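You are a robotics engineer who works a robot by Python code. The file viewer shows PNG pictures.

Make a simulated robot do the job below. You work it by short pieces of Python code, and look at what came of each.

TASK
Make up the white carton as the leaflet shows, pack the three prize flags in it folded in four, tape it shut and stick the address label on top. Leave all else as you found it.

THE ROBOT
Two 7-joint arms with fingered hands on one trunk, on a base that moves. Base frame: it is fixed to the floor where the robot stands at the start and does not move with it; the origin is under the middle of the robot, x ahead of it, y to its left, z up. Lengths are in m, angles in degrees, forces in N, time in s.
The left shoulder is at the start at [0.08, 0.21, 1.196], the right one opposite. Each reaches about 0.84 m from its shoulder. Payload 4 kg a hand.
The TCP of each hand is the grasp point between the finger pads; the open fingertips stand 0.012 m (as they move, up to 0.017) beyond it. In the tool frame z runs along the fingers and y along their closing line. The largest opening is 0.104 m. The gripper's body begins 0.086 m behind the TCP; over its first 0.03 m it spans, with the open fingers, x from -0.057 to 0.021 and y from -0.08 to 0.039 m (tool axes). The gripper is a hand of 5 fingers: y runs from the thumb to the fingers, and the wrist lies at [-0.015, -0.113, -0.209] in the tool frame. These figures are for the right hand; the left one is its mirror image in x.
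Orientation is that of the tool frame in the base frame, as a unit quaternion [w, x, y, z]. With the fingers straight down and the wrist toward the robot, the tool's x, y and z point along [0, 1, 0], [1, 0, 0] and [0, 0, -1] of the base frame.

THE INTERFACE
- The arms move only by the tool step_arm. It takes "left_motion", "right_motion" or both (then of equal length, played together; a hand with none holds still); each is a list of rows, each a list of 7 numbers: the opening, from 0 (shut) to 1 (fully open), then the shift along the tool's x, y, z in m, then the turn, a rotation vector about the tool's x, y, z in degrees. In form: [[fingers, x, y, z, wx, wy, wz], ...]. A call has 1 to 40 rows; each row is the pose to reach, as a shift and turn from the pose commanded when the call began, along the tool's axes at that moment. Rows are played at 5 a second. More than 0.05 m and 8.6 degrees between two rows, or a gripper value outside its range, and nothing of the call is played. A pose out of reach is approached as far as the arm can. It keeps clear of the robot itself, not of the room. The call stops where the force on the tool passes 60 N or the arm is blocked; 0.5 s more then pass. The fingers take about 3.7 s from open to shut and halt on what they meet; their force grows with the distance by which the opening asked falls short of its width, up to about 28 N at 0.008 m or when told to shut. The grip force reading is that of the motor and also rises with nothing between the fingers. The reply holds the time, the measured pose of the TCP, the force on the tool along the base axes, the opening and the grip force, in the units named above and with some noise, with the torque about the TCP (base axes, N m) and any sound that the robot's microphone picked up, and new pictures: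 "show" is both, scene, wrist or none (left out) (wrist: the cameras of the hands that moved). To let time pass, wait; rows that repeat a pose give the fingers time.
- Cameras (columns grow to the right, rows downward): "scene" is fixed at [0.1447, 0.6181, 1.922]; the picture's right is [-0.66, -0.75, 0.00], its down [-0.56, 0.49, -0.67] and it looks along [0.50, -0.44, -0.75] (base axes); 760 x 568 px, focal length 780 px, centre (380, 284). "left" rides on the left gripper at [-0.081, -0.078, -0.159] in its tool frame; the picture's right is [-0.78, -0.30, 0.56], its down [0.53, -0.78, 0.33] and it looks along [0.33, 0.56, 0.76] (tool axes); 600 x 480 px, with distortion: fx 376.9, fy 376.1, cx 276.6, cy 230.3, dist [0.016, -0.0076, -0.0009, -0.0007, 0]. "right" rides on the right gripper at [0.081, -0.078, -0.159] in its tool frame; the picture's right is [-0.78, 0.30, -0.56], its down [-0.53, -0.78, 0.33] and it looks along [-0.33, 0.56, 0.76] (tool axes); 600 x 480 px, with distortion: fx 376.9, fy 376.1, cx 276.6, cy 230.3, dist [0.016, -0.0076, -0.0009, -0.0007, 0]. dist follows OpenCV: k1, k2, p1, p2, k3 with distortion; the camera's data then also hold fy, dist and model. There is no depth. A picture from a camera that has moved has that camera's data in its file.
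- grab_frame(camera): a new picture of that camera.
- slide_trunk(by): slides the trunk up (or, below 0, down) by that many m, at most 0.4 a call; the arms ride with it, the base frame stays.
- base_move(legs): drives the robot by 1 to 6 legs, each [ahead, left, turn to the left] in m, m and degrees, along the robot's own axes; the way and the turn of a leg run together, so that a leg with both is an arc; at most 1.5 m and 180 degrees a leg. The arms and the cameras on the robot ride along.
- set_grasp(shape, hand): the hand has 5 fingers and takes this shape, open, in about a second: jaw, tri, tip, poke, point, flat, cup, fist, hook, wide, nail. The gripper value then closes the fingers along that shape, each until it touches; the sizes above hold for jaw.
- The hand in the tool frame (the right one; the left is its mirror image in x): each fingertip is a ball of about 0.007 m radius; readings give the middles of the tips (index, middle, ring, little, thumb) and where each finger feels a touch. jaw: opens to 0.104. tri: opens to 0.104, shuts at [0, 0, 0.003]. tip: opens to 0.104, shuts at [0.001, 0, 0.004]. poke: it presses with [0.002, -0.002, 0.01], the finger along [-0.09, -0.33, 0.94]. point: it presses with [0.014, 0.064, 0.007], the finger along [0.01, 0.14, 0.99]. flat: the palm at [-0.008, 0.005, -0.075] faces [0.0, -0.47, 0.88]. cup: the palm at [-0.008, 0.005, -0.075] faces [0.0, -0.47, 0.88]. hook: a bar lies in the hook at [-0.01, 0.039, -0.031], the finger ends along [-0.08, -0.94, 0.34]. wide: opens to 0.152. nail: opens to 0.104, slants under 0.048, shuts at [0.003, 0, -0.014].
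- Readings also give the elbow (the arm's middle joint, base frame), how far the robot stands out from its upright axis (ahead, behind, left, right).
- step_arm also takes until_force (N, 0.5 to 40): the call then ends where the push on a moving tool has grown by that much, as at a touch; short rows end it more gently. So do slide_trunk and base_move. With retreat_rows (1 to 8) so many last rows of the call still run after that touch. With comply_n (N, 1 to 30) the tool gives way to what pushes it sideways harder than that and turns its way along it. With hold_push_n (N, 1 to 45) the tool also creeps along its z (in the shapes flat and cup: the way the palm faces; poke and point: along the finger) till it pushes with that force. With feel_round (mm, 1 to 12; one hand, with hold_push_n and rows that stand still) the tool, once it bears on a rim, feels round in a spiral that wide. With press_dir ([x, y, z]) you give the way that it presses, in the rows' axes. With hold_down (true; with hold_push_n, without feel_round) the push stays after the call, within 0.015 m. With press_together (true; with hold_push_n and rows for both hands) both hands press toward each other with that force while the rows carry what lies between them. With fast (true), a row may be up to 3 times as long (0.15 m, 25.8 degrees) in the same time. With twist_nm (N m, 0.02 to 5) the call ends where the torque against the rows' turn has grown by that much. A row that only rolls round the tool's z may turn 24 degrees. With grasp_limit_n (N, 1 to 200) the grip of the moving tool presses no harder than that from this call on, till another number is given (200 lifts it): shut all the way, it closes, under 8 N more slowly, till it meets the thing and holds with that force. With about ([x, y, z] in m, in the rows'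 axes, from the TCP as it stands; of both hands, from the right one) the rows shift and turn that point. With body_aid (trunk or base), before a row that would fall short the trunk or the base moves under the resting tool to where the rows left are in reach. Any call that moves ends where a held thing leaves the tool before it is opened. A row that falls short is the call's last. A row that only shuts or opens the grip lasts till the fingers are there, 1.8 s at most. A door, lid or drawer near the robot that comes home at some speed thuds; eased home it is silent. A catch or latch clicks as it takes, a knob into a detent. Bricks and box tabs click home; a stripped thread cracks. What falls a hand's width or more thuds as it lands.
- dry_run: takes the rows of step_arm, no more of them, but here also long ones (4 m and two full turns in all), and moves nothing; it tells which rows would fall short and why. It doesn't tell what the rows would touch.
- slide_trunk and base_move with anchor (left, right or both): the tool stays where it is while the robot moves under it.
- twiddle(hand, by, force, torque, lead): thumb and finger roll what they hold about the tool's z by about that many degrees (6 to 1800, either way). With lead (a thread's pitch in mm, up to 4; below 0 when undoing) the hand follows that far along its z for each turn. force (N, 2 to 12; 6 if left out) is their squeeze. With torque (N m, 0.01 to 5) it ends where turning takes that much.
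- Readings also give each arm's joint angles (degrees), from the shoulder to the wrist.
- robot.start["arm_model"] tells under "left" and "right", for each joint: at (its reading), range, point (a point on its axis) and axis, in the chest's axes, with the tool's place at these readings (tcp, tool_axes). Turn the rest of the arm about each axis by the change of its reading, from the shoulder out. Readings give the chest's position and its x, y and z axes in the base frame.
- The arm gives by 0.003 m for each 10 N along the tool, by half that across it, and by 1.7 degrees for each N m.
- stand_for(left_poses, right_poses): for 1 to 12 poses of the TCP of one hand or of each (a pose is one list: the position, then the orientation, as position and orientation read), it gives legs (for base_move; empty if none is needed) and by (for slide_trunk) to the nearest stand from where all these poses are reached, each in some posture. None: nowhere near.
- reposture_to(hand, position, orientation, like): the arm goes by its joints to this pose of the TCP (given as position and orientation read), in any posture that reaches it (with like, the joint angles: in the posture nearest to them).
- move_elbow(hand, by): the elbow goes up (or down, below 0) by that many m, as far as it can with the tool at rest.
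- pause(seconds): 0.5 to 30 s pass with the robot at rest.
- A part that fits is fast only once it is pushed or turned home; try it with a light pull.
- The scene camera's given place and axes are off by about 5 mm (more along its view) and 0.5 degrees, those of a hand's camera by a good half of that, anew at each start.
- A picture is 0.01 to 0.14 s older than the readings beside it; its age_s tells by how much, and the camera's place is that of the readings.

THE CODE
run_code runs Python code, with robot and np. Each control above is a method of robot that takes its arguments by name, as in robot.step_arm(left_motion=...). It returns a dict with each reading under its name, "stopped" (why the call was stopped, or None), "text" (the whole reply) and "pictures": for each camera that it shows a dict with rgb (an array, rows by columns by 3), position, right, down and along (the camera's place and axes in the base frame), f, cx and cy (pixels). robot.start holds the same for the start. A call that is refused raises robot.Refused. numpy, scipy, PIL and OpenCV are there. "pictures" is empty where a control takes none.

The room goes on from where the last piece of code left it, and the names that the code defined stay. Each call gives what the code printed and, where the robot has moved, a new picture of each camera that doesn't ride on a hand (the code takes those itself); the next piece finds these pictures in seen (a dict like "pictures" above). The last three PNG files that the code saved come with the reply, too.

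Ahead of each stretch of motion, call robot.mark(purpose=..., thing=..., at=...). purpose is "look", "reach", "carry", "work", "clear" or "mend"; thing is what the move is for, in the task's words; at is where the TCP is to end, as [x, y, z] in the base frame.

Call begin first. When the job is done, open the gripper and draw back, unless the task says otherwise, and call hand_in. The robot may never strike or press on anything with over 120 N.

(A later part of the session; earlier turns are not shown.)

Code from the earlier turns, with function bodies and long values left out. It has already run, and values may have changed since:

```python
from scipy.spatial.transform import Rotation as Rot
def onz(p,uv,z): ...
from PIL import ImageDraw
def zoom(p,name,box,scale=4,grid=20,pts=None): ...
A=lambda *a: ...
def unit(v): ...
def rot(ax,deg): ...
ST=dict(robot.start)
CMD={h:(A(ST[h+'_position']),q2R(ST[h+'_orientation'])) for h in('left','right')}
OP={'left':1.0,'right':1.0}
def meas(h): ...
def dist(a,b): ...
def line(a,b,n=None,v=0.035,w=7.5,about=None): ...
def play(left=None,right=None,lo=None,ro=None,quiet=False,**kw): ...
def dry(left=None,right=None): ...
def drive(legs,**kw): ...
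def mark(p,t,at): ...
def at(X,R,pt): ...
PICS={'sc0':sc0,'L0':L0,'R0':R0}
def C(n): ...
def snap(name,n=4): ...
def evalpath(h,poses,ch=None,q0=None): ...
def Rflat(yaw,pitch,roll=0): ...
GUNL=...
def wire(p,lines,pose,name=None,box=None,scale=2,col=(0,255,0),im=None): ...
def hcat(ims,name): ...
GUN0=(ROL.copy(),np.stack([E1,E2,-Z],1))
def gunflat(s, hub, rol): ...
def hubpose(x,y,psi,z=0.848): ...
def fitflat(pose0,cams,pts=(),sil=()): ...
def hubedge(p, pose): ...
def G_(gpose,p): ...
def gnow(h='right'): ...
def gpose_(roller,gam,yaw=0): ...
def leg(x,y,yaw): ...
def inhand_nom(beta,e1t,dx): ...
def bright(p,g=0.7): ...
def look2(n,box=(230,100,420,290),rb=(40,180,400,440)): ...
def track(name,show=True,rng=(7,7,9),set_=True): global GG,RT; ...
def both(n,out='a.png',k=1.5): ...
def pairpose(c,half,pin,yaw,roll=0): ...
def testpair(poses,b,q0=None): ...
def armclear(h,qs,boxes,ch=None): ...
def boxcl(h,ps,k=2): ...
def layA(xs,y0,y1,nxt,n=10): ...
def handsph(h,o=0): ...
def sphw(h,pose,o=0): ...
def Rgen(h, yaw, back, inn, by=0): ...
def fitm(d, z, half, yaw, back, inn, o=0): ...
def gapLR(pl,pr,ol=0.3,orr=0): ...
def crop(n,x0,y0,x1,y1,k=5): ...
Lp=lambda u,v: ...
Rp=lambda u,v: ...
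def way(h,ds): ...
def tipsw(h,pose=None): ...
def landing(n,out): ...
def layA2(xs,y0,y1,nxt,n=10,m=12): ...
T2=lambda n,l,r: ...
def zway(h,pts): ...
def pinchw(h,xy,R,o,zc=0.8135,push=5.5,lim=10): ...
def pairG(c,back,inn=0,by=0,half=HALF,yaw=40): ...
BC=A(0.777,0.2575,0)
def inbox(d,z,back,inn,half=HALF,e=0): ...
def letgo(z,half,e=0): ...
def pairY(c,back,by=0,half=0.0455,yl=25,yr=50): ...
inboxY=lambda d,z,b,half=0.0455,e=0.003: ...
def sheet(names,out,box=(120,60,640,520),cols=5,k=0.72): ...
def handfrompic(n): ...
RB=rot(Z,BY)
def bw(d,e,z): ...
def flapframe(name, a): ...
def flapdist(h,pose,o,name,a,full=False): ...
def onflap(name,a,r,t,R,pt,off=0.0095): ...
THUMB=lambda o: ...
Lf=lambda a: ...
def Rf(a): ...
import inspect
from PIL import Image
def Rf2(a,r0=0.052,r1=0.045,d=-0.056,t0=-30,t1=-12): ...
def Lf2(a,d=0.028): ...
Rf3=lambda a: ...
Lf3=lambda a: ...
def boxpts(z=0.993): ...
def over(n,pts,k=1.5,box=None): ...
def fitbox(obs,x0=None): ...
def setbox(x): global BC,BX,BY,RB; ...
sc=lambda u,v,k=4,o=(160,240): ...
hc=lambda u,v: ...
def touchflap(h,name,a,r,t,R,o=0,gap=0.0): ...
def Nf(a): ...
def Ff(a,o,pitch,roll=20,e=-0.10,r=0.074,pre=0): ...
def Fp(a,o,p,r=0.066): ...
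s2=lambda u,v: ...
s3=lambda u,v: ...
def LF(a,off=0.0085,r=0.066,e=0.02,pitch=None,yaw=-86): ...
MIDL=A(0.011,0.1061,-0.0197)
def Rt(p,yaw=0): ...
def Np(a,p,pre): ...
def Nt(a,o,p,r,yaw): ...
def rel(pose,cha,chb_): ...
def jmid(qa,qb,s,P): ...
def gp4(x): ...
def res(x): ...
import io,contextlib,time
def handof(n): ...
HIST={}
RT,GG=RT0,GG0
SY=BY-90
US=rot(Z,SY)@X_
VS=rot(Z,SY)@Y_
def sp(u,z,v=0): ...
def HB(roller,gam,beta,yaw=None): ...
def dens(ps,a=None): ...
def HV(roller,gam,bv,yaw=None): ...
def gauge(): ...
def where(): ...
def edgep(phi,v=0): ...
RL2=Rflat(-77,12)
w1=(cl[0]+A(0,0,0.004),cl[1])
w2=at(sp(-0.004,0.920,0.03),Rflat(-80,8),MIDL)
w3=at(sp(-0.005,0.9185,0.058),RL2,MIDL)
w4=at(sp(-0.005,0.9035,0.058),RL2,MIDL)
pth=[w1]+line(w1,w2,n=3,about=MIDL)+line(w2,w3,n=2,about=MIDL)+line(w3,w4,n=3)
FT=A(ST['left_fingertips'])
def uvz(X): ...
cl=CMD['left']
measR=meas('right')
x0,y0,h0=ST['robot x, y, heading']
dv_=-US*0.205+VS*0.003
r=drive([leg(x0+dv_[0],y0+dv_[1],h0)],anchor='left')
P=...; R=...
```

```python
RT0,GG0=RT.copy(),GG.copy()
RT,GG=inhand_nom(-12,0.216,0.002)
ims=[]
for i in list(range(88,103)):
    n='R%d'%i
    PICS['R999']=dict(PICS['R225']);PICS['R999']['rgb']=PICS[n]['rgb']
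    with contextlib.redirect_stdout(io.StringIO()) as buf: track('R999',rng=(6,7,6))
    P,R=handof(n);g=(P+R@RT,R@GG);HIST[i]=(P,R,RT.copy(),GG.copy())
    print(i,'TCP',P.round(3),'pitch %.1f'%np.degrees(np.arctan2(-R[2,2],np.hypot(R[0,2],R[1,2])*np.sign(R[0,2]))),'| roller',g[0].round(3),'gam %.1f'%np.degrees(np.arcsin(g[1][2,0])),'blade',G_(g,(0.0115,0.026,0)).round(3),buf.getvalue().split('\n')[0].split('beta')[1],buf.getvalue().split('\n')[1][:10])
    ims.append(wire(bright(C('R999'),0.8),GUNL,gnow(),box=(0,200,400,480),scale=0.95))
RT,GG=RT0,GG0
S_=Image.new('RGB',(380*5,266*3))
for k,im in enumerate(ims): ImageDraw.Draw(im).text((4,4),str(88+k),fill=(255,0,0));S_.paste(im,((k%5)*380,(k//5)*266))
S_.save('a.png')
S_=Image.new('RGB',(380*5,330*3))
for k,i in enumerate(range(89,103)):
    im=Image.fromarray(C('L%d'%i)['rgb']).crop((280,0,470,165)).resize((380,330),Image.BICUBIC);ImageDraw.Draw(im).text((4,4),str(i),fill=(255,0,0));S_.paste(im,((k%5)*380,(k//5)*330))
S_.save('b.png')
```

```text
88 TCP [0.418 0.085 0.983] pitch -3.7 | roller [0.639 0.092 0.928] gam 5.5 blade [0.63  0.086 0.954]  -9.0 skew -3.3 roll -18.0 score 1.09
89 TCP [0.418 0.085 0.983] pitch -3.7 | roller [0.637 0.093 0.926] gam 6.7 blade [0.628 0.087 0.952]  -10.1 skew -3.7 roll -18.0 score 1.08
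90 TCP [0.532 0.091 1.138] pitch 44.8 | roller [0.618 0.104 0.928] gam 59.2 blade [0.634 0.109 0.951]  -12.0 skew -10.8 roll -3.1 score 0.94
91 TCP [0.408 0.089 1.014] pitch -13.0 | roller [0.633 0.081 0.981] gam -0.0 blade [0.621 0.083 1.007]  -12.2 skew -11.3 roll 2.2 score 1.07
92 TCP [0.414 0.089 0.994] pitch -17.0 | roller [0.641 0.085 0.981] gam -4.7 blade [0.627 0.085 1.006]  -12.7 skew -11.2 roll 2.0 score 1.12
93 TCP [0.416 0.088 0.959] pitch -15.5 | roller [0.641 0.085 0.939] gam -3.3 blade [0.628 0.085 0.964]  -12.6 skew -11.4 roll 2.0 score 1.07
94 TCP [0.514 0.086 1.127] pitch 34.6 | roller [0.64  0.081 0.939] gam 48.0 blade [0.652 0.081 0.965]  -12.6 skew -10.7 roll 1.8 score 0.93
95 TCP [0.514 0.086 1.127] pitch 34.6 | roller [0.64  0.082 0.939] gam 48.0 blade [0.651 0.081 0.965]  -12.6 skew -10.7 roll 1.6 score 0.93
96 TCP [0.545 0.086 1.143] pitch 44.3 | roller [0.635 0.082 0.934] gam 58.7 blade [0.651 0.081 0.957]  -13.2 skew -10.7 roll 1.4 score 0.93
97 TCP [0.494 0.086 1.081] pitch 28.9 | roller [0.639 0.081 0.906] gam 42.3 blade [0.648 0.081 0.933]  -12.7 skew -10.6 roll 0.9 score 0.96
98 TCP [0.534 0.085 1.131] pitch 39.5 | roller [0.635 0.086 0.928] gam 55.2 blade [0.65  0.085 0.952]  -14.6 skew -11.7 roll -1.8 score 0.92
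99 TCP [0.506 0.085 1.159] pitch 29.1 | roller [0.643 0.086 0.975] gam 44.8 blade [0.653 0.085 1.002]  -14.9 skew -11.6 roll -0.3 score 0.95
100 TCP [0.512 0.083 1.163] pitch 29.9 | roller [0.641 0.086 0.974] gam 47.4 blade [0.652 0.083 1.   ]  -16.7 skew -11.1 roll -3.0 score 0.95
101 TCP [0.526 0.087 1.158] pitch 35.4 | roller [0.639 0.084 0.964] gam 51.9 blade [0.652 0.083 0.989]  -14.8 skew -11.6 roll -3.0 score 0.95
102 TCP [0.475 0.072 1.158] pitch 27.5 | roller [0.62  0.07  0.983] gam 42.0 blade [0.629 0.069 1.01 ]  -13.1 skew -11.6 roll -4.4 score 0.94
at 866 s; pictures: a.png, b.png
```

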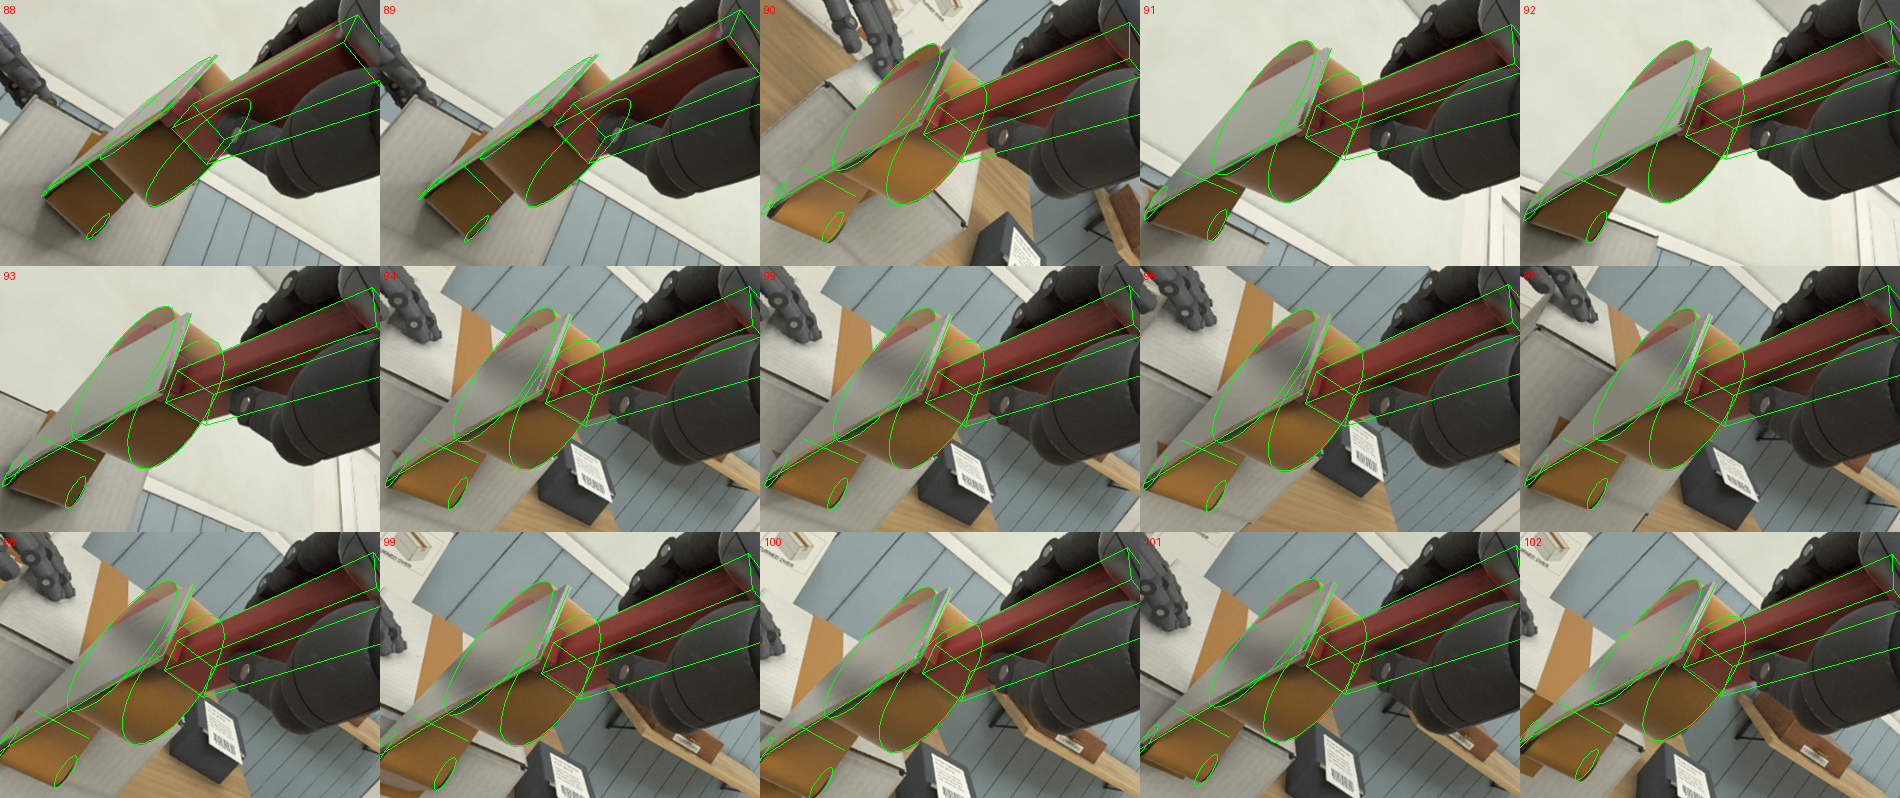

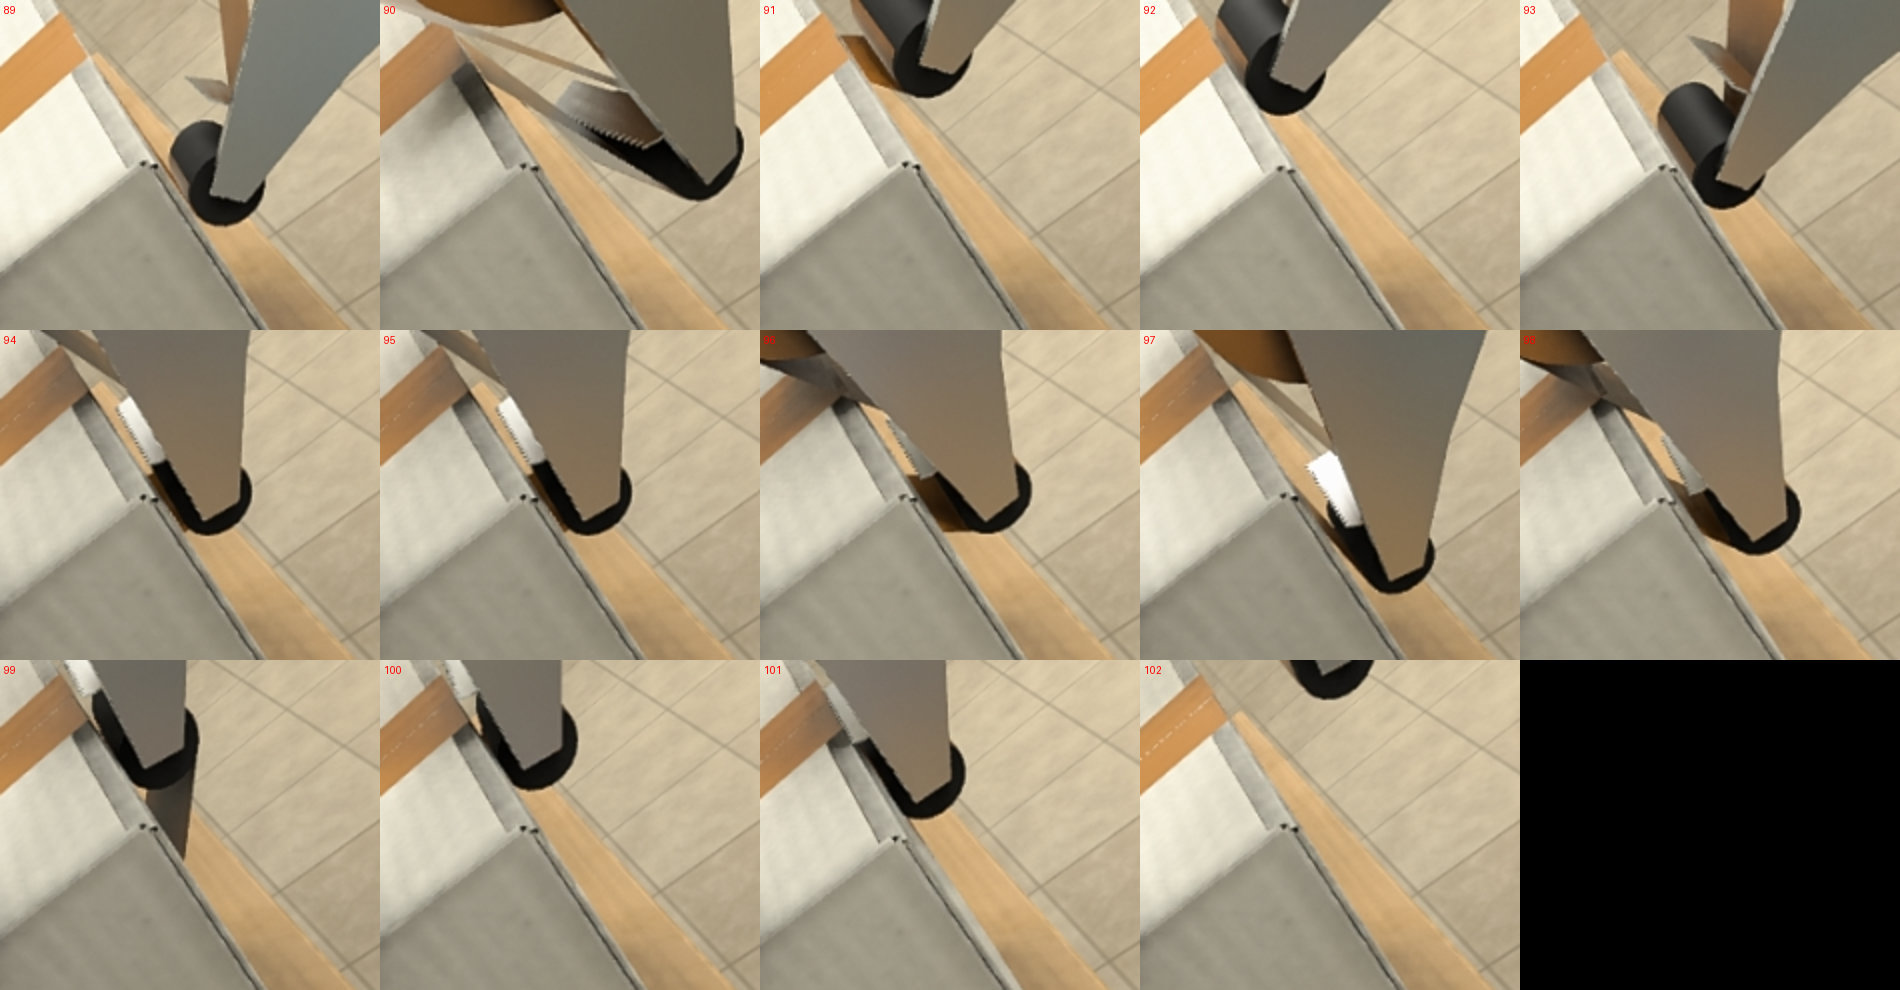

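```python
cl=CMD['left'];print(cl[0]+cl[1]@MIDL,np.degrees(Rot.from_matrix(cl[1]@RL2.T).as_rotvec()))
m=cl[0]+cl[1]@MIDL
tg=at((m[0],m[1],0.8925),RL2,MIDL)
m0=meas('right')
r=play(line(cl,tg,n=3),None,1.0,None)
P,R=meas('right');print('right moved',(P-m0[0])*1000,np.degrees(Rot.from_matrix(R@m0[1].T).as_rotvec())@VS,r['right_ft_force'],r['right_torque'])
print('bottom',uvz(onz(C('L225'),(727/1.5-.5,358/1.5-.5),0.8)),'top',uvz(onz(C('L225'),(602/1.5-.5,146/1.5-.5),0.904)))
```

```text
[0.802  0.1524 0.9097] [-2.717  -1.2662  0.0121]
t 867.5 stopped: None
  l P [0.7717 0.242  0.8556] err [ 2.1 -2.  11.3] 3.4deg F [-2.7, -4.2, 15.5] T [-0.85, -0.49, 0.11] open 0.0 gf 0.0 q [33, 48, -47, 51, 82, -55, -64]
  | left_touch: [[-0.0114, 0.0951, -0.0208], [0.0094, 0.1052, -0.0156], [0.0332, 0.0956, -0.0188], -, -]
  | right_touch: [[0.0068, 0.0095, 0.0043], [-0.0122, 0.0089, 0.0048], -, -, [0.0001, -0.013, 0.0019]]
  | left joints allow a turn about the tool's z of: [40.0, -170.0]
  | stops so far: 1, the hardest at 62 N
right moved [0.1 0.  2. ] -0.8816466773541304 [-1.1, -2.1, 0.0] [0.04, -0.39, 0.15]
bottom [-0.1317  0.0885  0.8   ] top [-0.1355  0.0965  0.904 ]
at 867 s; pictures: scene
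```

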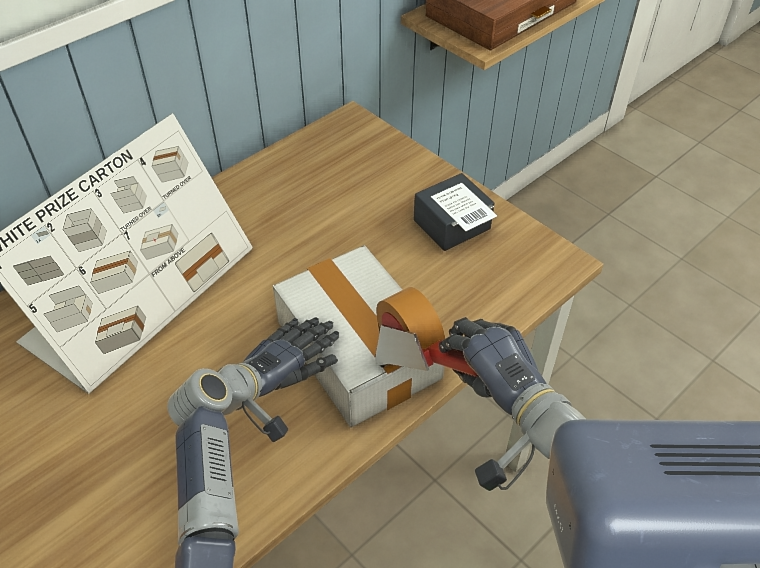

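```python
UW=-0.1335
wy=[(sp(-0.108,0.919,-0.001),37,9),(sp(-0.114,0.919,-0.001),37,9.5),(sp(-0.119,0.919,-0.001),37,9),(sp(-0.121,0.919,-0.001),37,5),(sp(-0.123,0.919,-0.001),37,1),(sp(-0.124,0.919,-0.001),37,-3),(sp(-0.124,0.919,-0.001),37,-6.5),(sp(-0.124,0.919,-0.001),37,-10)]
pth=[HV(*w_) for w_ in wy]
print(np.round([dist(a,b) for a,b in zip([CMD['right']]+pth[:-1],pth)],3).T)
mm,ee,els,qs=evalpath('right',pth);print(qs.round()[::2],mm,ee)
mark('work','tape on the white carton',pth[-1][0])
r=play(None,pth,None,0.0);gauge()
snap('R226');snap('sc226');snap('L226');RT,GG=inhand_nom(-6,0.216,0.002);track('R226',rng=(8,8,9));where()
look2(226,box=(250,200,530,450),rb=(0,200,400,480));Image.fromarray(C('L226')['rgb']).resize((900,720)).save('b.png')
```

```text
[[0.002 0.006 0.005 0.002 0.002 0.001 0.    0.   ]
 [2.6   0.5   0.5   4.    4.    4.    3.5   3.5  ]]
[[  35.   33.  -74.  125.  -12.  -64.   39.]
 [  37.   31.  -75.  128.  -13.  -64.   38.]
 [  51.   21.  -89.  128.  -24.  -49.   39.]
 [  68.   19. -106.  125.  -40.  -37.   50.]] 19.224323131372728 1.2487007266637688e-05
t 870.4 stopped: None
  r P [0.5235 0.1428 1.0797] err [-0.2  1.5  0.4] 0.4deg F [-3.7, -2.6, -3.0] T [-0.02, 0.44, 0.25] open 0.0113 gf 28.4 q [79, 14, -116, 124, -47, -31, 52]
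  | left_touch: [[-0.0119, 0.0945, -0.0195], [0.0099, 0.1044, -0.016], [0.0332, 0.0953, -0.0186], -, -]
  | right_touch: [[0.0075, 0.007, 0.0047], [-0.0103, 0.0063, 0.003], -, -, [0.0009, -0.0149, 0.0024]]
  | right joints allow a turn about the tool's z of: [180.0, -80.0]
  | stops so far: 1, the hardest at 62 N
pitch err 0.29 roll err -0.02 yaw err -0.23 dP [-0.5  1.4  0.4] F [-3.7, -2.6, -3.0] T [-0.02, 0.44, 0.25] left F [-4.3, -3.3, 16.0] 0.8556
roller in tool [ 0.0117 -0.0731  0.2108] butt [-0.0071  0.0107 -0.0711] beta -10.4 skew -4.1 roll 4.0
score 1.02 roller [0.6768 0.1259 0.918 ] gam 37.6 yaw -4.2 tilt -1.3
roller u -0.1234 v 0.0107 z 0.9180
[0.6768 0.1259 0.918 ] [[0.006, 0.0098, 0.0037], [-0.0097, 0.0125, 0.0043], [-0.0285, 0.0064, -0.0002], [-0.0423, 0.0078, -0.0122], [0.0003, -0.0194, 0.0026]]
at 870 s; pictures: scene, b.png
```

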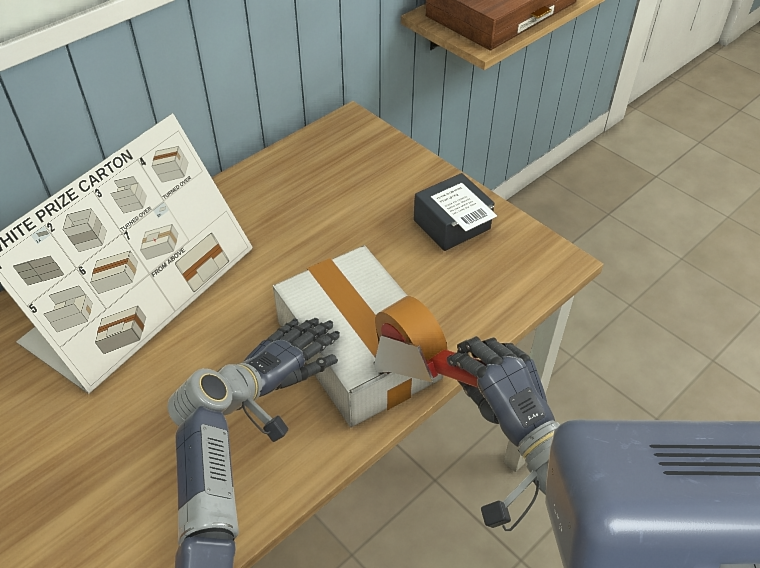

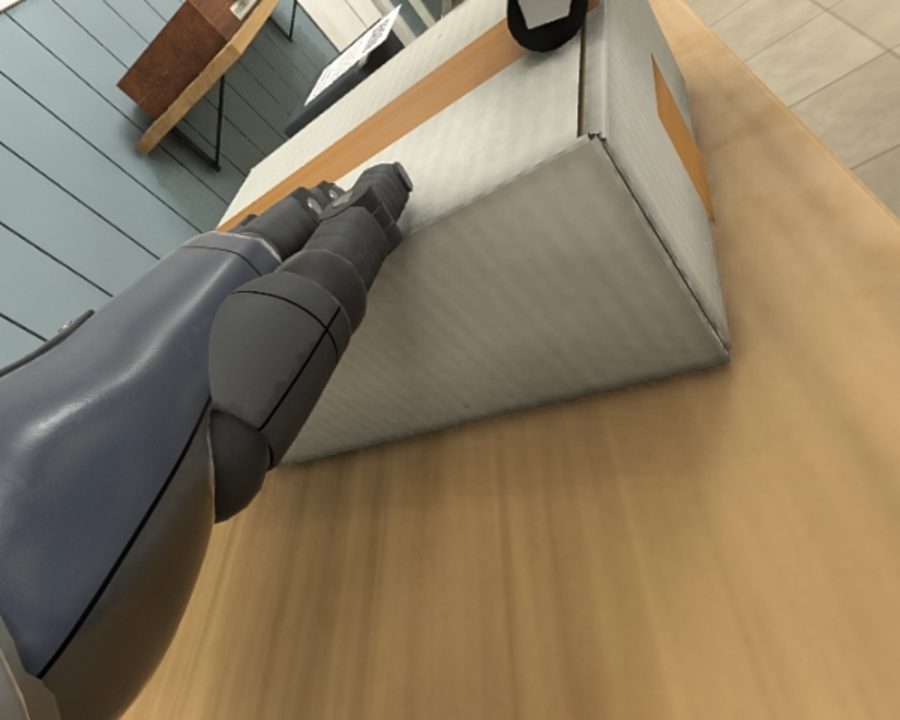

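```python
RTa,GGa=RT.copy(),GG.copy();b_a=-10.4
wy=[(sp(-0.132,0.9195,0.008),37,-10.4,-5.5),(sp(-0.142,0.916,0.005),37,-10.4,-7),(sp(-0.149,0.906,0.002),37,-10.4,-8.5),(sp(-0.148,0.894,0.001),38,-11,SY),(sp(-0.1455,0.892,0.001),38,-13,SY),(sp(-0.1455,0.892,0.001),38,-15,SY),(sp(-0.1455,0.892,0.001),38,-16.5,SY)]
pth=[HV(*w_) for w_ in wy]
print(np.round([dist(a,b) for a,b in zip([CMD['right']]+pth[:-1],pth)],3).T)
fut=[HV(sp(-0.1455,0.857,0.001),42,-16.5),HV(sp(-0.1455,0.868,0.001),54,-19)]
mm,ee,els,qs=evalpath('right',pth+dens([pth[-1]]+fut));print(qs.round()[::2],mm,ee,els[-1])
dry(None,pth+dens([pth[-1]]+fut))
```

```text
[[0.011 0.011 0.012 0.01  0.003 0.    0.   ]
 [2.018 1.5   1.5   0.848 2.    2.    1.5  ]]
[[  83.   18. -122.  125.  -53.  -34.   61.]
 [  79.   24. -129.  126.  -65.  -45.   74.]
 [  74.   27. -127.  122.  -71.  -48.   82.]
 [  70.   30. -127.  120.  -78.  -52.   91.]
 [  67.   30. -124.  117.  -73.  -52.   89.]
 [  41.   37.  -94.  120.  -39.  -59.   66.]] 18.41381459205624 2.06102554217957e-05 [ 0.1284 -0.0113  0.9713]
every row is in reach
right fingertips at the last pose, as now bent (base frame): [[0.563, 0.143, 1.073], [0.56, 0.126, 1.074], [0.548, 0.111, 1.072], [0.536, 0.099, 1.08], [0.544, 0.141, 1.049]]
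at 870 s; pictures: scene
```

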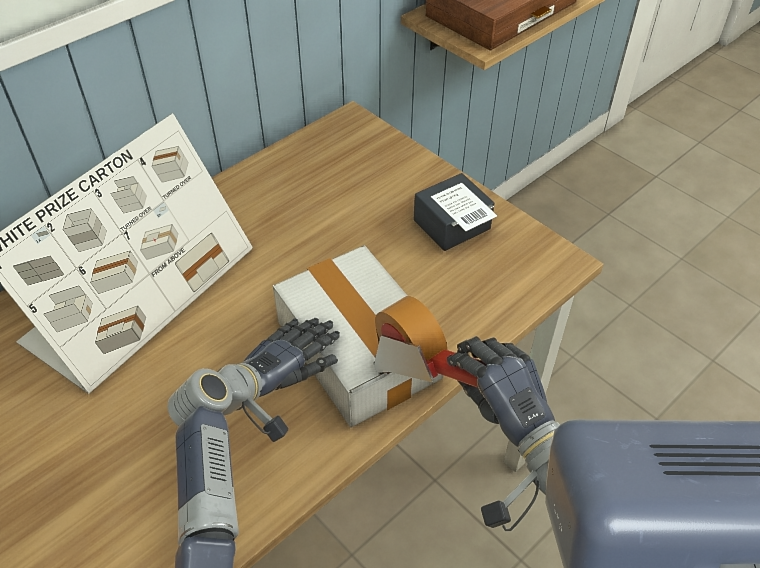

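```python
mark('work','tape on the white carton',pth[-1][0])
r=play(None,pth,None,0.0);gauge()
snap('R227');snap('sc227');snap('L227');track('R227',rng=(5,8,9));where()
look2(227,box=(250,200,530,450),rb=(0,200,400,480));Image.fromarray(C('L227')['rgb']).crop((300,0,560,260)).resize((900,900),Image.BICUBIC).save('b.png')
```

```text
t 872.2 stopped: None
  r P [0.5    0.1479 1.054 ] err [-2.5  1.7 -0.7] 1.4deg F [-8.4, -2.5, -2.6] T [0.01, 1.5, 0.41] open 0.0116 gf 27.6 q [81, 23, -133, 121, -78, -45, 85]
  | left_touch: [[-0.0116, 0.0937, -0.019], [0.0117, 0.1041, -0.0163], [0.0328, 0.096, -0.0177], -, -]
  | right_touch: [[0.0065, 0.0039, 0.0024], [-0.0124, 0.0076, 0.0036], [-0.0225, 0.0271, -0.0658], -, [-0.0014, -0.0179, 0.0024]]
  | right joints allow a turn about the tool's z of: [220.0, -90.0]
  | heard: rip
  | stops so far: 1, the hardest at 62 N
pitch err 1.33 roll err 0.31 yaw err -0.03 dP [-2.8  1.3 -0.7] F [-8.4, -2.5, -2.6] T [0.01, 1.5, 0.41] left F [-3.5, -3.7, 16.2] 0.856
roller in tool [ 0.0085 -0.0926  0.2068] butt [-0.0088  0.0149 -0.067 ] beta -15.3 skew -4.5 roll 9.9
score 0.92 roller [0.6521 0.1204 0.8881] gam 38.1 yaw -5.3 tilt -3.6
roller u -0.1468 v 0.0013 z 0.8881
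[0.6521 0.1204 0.8881] [[0.0075, 0.0081, 0.0032], [-0.0112, 0.0118, 0.0039], [-0.0285, 0.0064, -0.0002], [-0.0423, 0.0078, -0.0122], [-0.0026, -0.0211, 0.0013]]
at 872 s; pictures: scene, b.png
```

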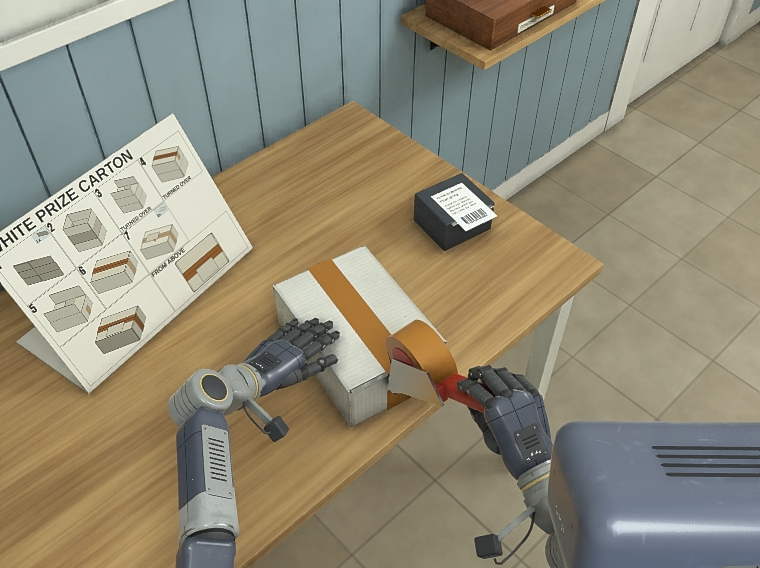

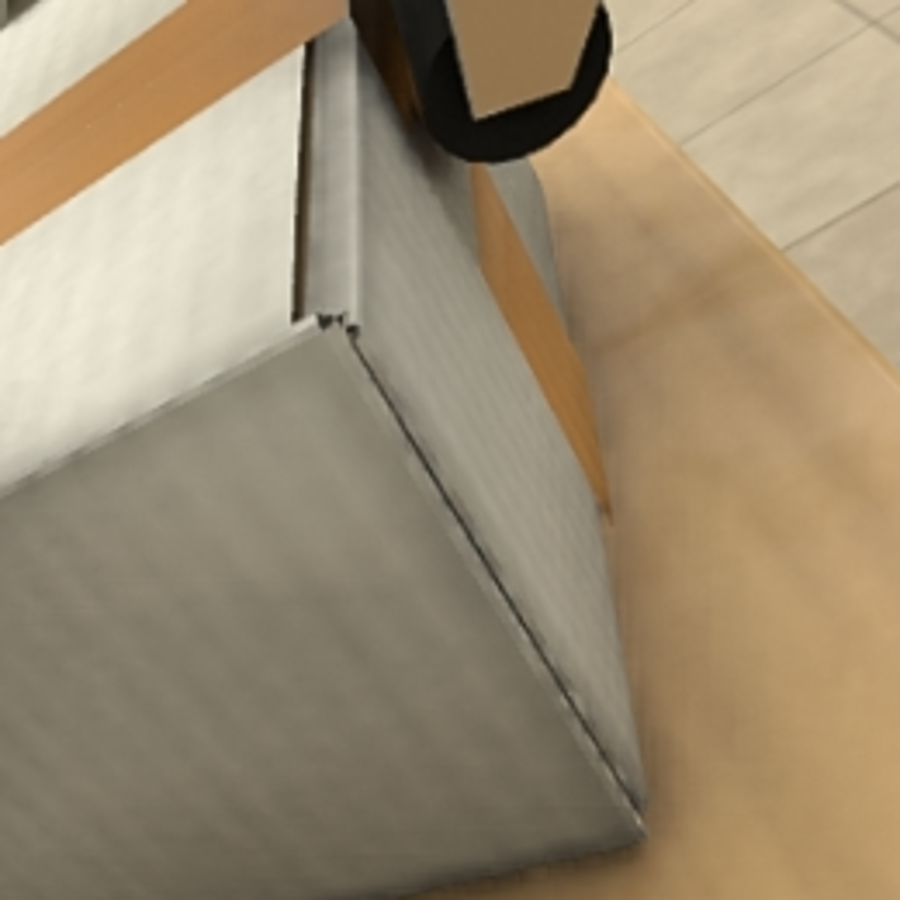

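```python
hcat([wire(bright(C('R227'),0.8),GUNL,gnow(),box=(0,200,400,480),scale=2.4),wire(C('sc227'),GUNL,gnow(),box=(340,300,520,450),scale=4.4)],'a.png')
```

```text
at 872 s; pictures: a.png
```

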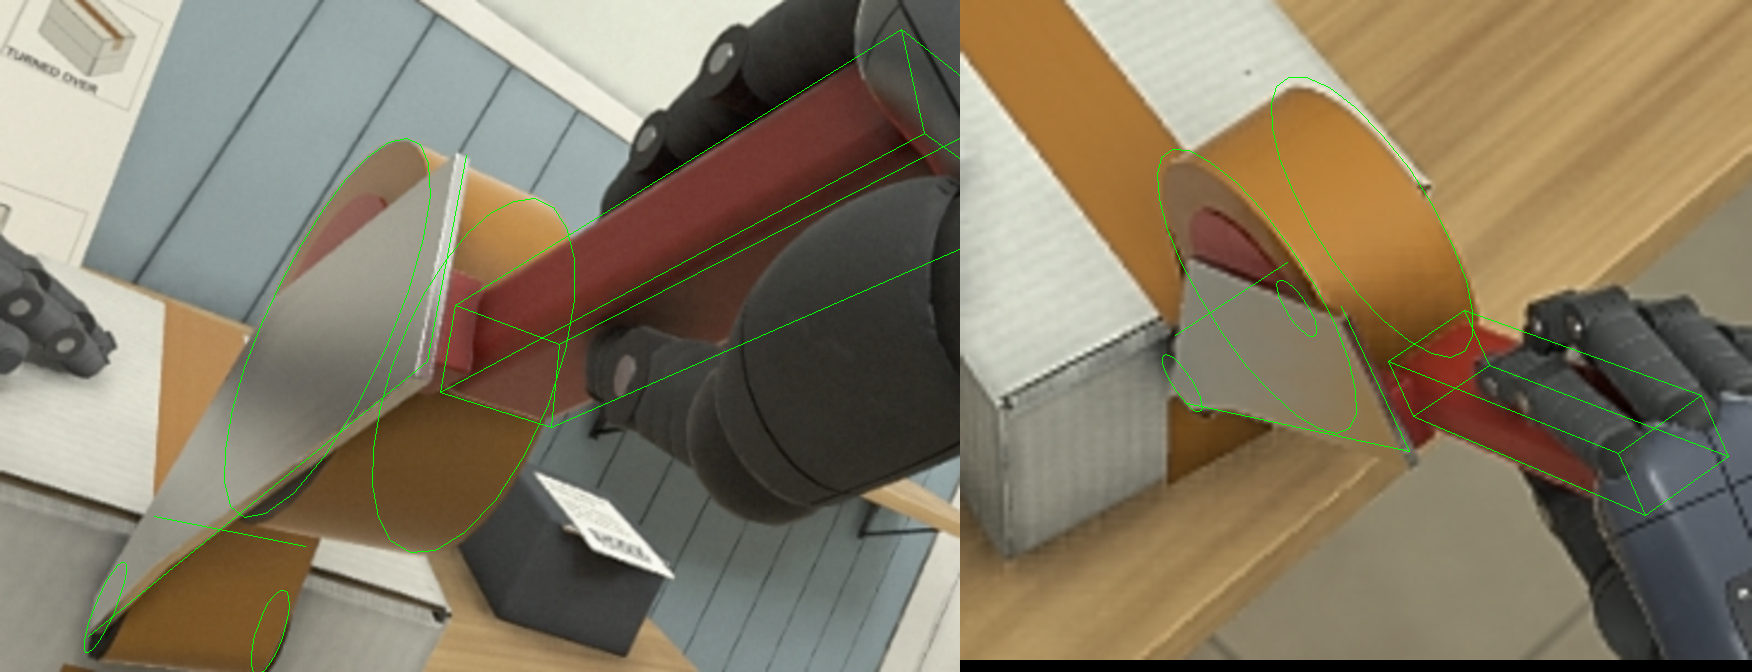

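```python
def HW(z,gam,bv,rl=0,u=-0.1455):
    P,R=HV(sp(u,z,0.001),gam,bv);g=gpose_(sp(u,z,0.001),gam,SY);c=G_(g,(0,0,0));ax_=unit(P-c)
    return P,rot(ax_,rl)@R
sg=1
def tilt_of(pose): g=pose[1]@GG;return np.degrees(np.arcsin(g[2,2])),np.degrees(np.arctan2(-g[0,2],g[1,2]))
print(tilt_of(HW(0.89,38,-16.5,0)),tilt_of(HW(0.89,38,-16.5,3)),tilt_of(HW(0.89,38,-16.5,-3)))
sg=3 if abs(tilt_of(HW(0.89,38,-16.5,3))[0])<abs(tilt_of(HW(0.89,38,-16.5,-3))[0]) else -3
pth=[HW(z,g_,b_,sg*k) for z,g_,b_,k in((0.890,38,-17.5,0.5),(0.882,38.5,-17.7,1),(0.873,39,-17.7,1),(0.865,40,-17.7,1),(0.858,41,-17.7,1))]
r=play(None,pth,None,0.0);gauge()
snap('R228');snap('sc228');snap('L228');track('R228',rng=(3,5,6));where()
hcat([wire(bright(C('R228'),0.8),GUNL,gnow(),box=(0,200,400,480),scale=2.4),Image.fromarray(C('L228')['rgb']).crop((300,0,560,260)).resize((672,672),Image.BICUBIC)],'a.png')
```

```text
(np.float64(-4.048600054156427), np.float64(-5.32818086928682)) (np.float64(-6.094281129367753), np.float64(-3.1251015617543136)) (np.float64(-1.9966314478865395), np.float64(-7.5198041364169725))
t 873.6 stopped: None
  r P [0.5086 0.1461 1.0283] err [-2.6  1.3 -0.2] 1.4deg F [-9.2, -0.3, -1.3] T [0.03, 1.61, 0.17] open 0.0119 gf 28.7 q [77, 22, -131, 116, -79, -49, 89]
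  | left_touch: [[-0.0118, 0.0921, -0.018], [0.0115, 0.1043, -0.0151], [0.0317, 0.0942, -0.0184], -, -]
  | right_touch: [[0.0062, 0.0043, 0.0027], [-0.0119, 0.0075, 0.0033], -, -, [-0.0013, -0.0184, 0.0033]]
  | right joints allow a turn about the tool's z of: [220.0, -90.0]
  | heard: rip
  | stops so far: 1, the hardest at 62 N
pitch err 1.35 roll err 0.17 yaw err -0.21 dP [-2.7  0.9 -0.2] F [-9.2, -0.3, -1.3] T [0.03, 1.61, 0.17] left F [-3.0, -5.1, 17.5] 0.8571
roller in tool [ 0.0077 -0.0923  0.2058] butt [-0.0083  0.0131 -0.0689] beta -14.9 skew -4.2 roll 10.5
score 0.89 roller [0.6541 0.1176 0.8582] gam 39.5 yaw -7.5 tilt -2.5
roller u -0.1444 v -0.0012 z 0.8582
at 874 s; pictures: scene, a.png
```

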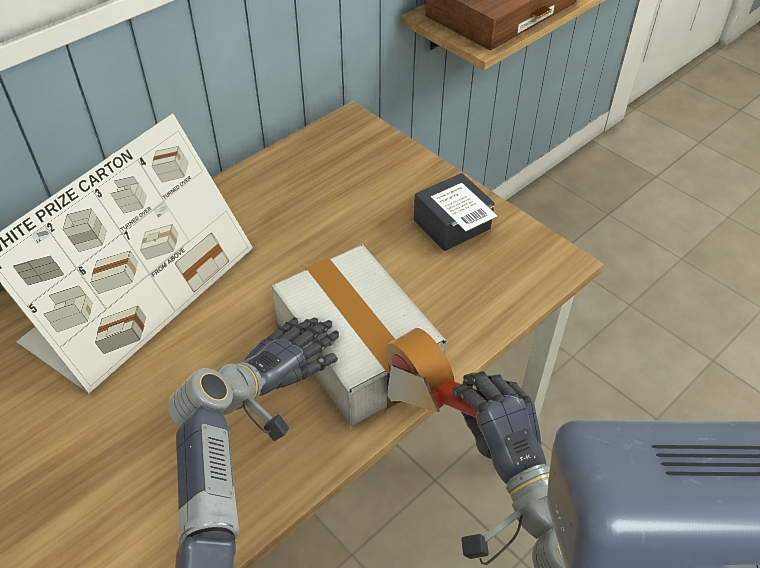

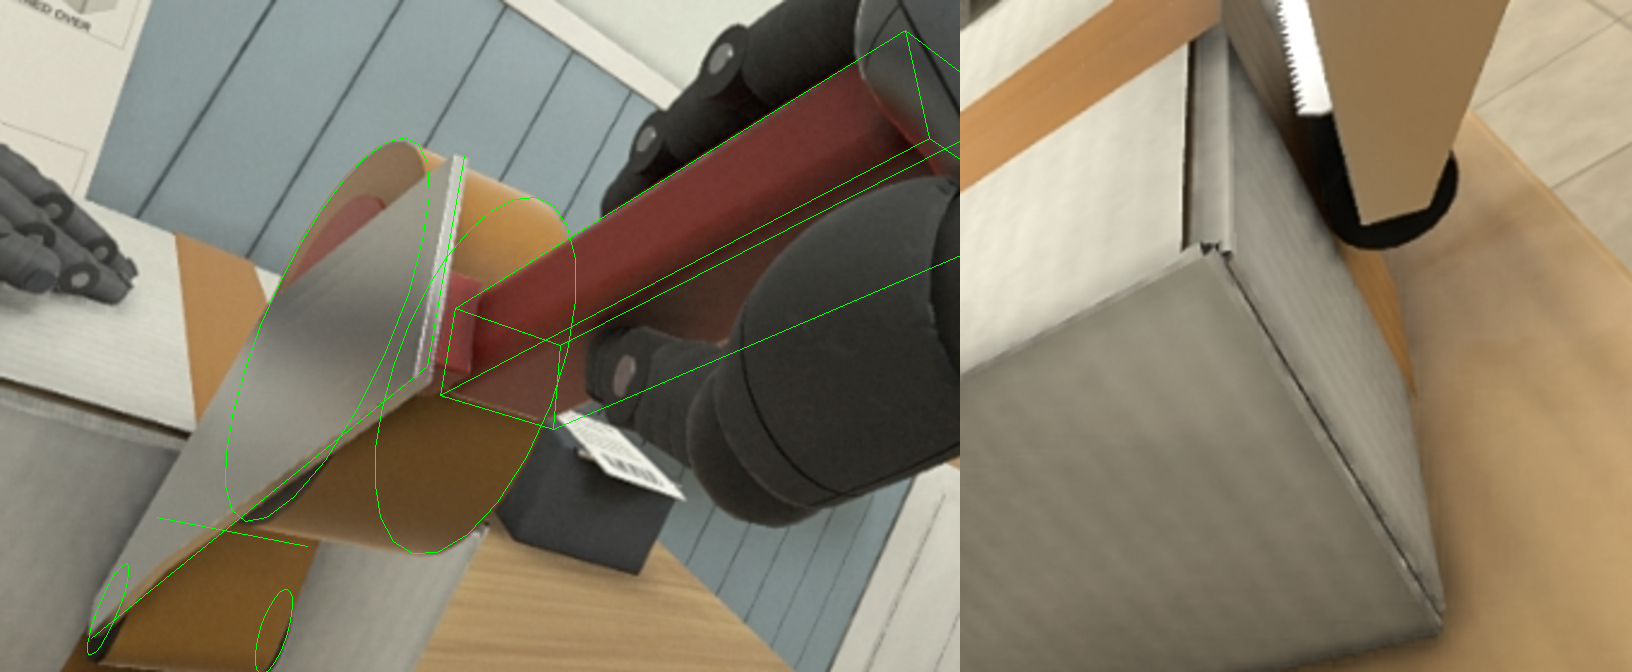

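```python
pth=[HW(z,g_,b_,sg) for z,g_,b_ in((0.859,44,-17.7),(0.861,47.5,-17.7),(0.863,51,-18),(0.865,54,-18.3),(0.866,56.5,-18.6))]
mark('work','tape on the white carton',pth[-1][0])
r=play(None,pth,None,0.0);gauge()
snap('R229');snap('sc229');snap('L229');track('R229',rng=(3,5,6));where();print(uvz(G_(gnow(),(0.0115,0.026,0))))
hcat([wire(bright(C('R229'),0.8),GUNL,gnow(),box=(0,200,400,480),scale=2.4),Image.fromarray(C('L229')['rgb']).crop((300,0,560,260)).resize((672,672),Image.BICUBIC)],'a.png')
```

```text
t 875.1 stopped: None
  r P [0.5593 0.1368 1.0678] err [-2.   0.2 -1.1] 2.0deg F [-7.7, -0.5, -5.8] T [-0.08, 1.38, -0.1] open 0.0113 gf 28.0 q [89, -19, -115, 119, -30, -39, 7]
  | left_touch: [[-0.0121, 0.0959, -0.0202], [0.0114, 0.1068, -0.0168], [0.0327, 0.0968, -0.0185], -, -]
  | right_touch: [[0.0057, 0.0031, 0.0019], [-0.0108, 0.0055, 0.0031], -, -, [0.0001, -0.0182, 0.0041]]
  | right joints allow a turn about the tool's z of: [130.0, -50.0]
  | heard: snap
  | stops so far: 1, the hardest at 62 N
pitch err 1.99 roll err -0.08 yaw err -0.24 dP [-2.  -0.2 -1.1] F [-7.7, -0.5, -5.8] T [-0.08, 1.38, -0.1] left F [-1.3, -3.8, 14.9] 0.8551
roller in tool [ 0.0116 -0.093   0.2045] butt [-0.0062  0.008  -0.0718] beta -13.9 skew -4.3 roll 7.3
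score 0.86 roller [0.6552 0.1196 0.8651] gam 53.8 yaw -9.5 tilt -0.4
roller u -0.1437 v 0.0011 z 0.8651
[-0.1295  0.0012  0.8897]
at 875 s; pictures: scene, a.png
```

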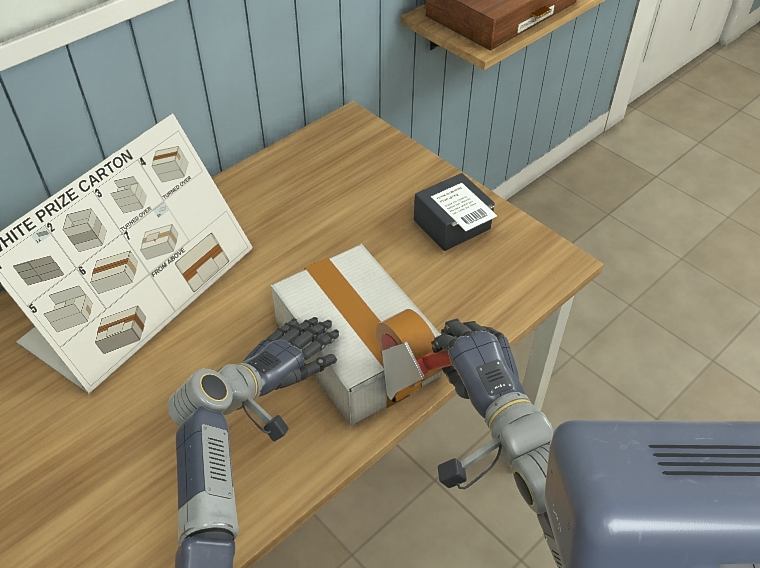

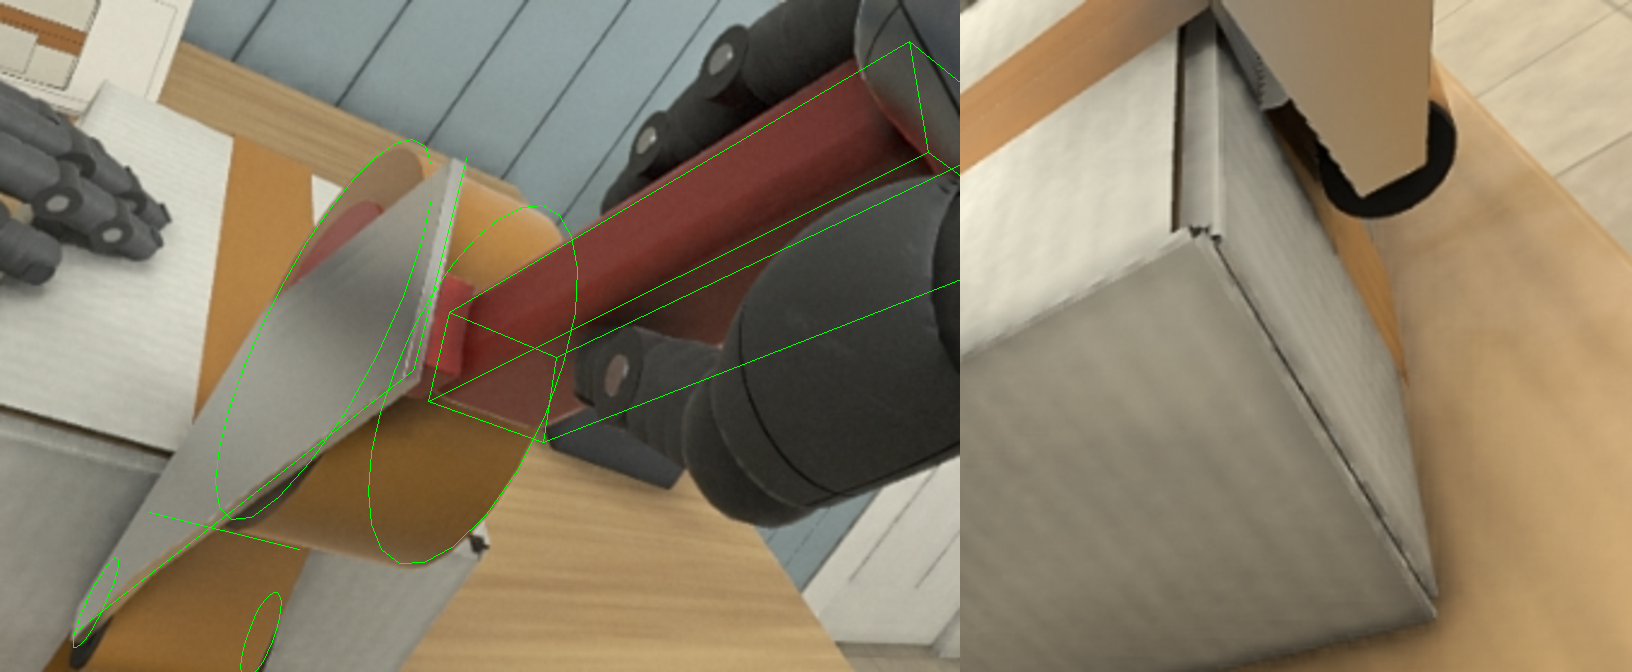

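```python
import re
kk=[k for k in PICS if k.startswith('sc') and k[2:].isdigit() and 22<=int(k[2:])<=59];print(kk)
sheet(kk[:20],'a.png',box=(120,40,640,470),k=0.7);sheet(kk[20:],'b.png',box=(120,40,640,470),k=0.7)
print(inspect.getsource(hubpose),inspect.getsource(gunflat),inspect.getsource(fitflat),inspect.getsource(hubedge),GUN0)
```

```text
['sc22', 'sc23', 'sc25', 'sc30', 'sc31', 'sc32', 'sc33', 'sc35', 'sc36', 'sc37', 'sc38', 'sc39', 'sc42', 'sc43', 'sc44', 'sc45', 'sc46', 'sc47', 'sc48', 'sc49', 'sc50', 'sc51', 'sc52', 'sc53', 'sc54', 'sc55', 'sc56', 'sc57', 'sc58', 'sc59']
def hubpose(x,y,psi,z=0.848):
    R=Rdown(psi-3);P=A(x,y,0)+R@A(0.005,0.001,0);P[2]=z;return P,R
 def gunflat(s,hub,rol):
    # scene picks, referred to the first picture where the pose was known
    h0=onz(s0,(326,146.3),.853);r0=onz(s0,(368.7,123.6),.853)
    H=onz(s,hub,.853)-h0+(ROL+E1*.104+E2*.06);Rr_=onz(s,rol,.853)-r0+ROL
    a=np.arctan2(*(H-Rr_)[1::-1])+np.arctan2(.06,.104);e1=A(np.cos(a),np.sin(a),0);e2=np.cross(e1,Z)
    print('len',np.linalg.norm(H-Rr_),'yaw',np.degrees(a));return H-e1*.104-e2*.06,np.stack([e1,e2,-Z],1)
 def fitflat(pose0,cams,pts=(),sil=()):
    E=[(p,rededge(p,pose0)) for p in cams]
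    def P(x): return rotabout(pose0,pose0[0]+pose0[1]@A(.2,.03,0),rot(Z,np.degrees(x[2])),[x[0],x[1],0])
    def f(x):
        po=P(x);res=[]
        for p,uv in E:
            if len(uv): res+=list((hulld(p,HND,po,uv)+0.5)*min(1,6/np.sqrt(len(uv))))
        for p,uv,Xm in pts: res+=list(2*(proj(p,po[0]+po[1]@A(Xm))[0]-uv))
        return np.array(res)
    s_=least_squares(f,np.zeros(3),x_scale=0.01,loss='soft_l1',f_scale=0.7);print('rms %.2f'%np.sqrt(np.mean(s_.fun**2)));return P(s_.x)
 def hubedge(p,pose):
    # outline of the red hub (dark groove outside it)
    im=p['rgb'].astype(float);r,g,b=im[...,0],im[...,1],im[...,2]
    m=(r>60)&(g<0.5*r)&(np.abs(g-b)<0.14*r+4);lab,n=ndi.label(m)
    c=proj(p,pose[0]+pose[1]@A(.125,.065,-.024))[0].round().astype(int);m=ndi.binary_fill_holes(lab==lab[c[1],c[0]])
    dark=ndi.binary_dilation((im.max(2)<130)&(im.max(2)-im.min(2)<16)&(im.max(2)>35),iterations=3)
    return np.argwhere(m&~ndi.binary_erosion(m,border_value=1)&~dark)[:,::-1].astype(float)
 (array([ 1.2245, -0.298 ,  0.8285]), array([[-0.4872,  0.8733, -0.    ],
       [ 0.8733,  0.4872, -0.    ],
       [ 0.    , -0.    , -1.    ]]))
at 875 s; pictures: a.png, b.png
```

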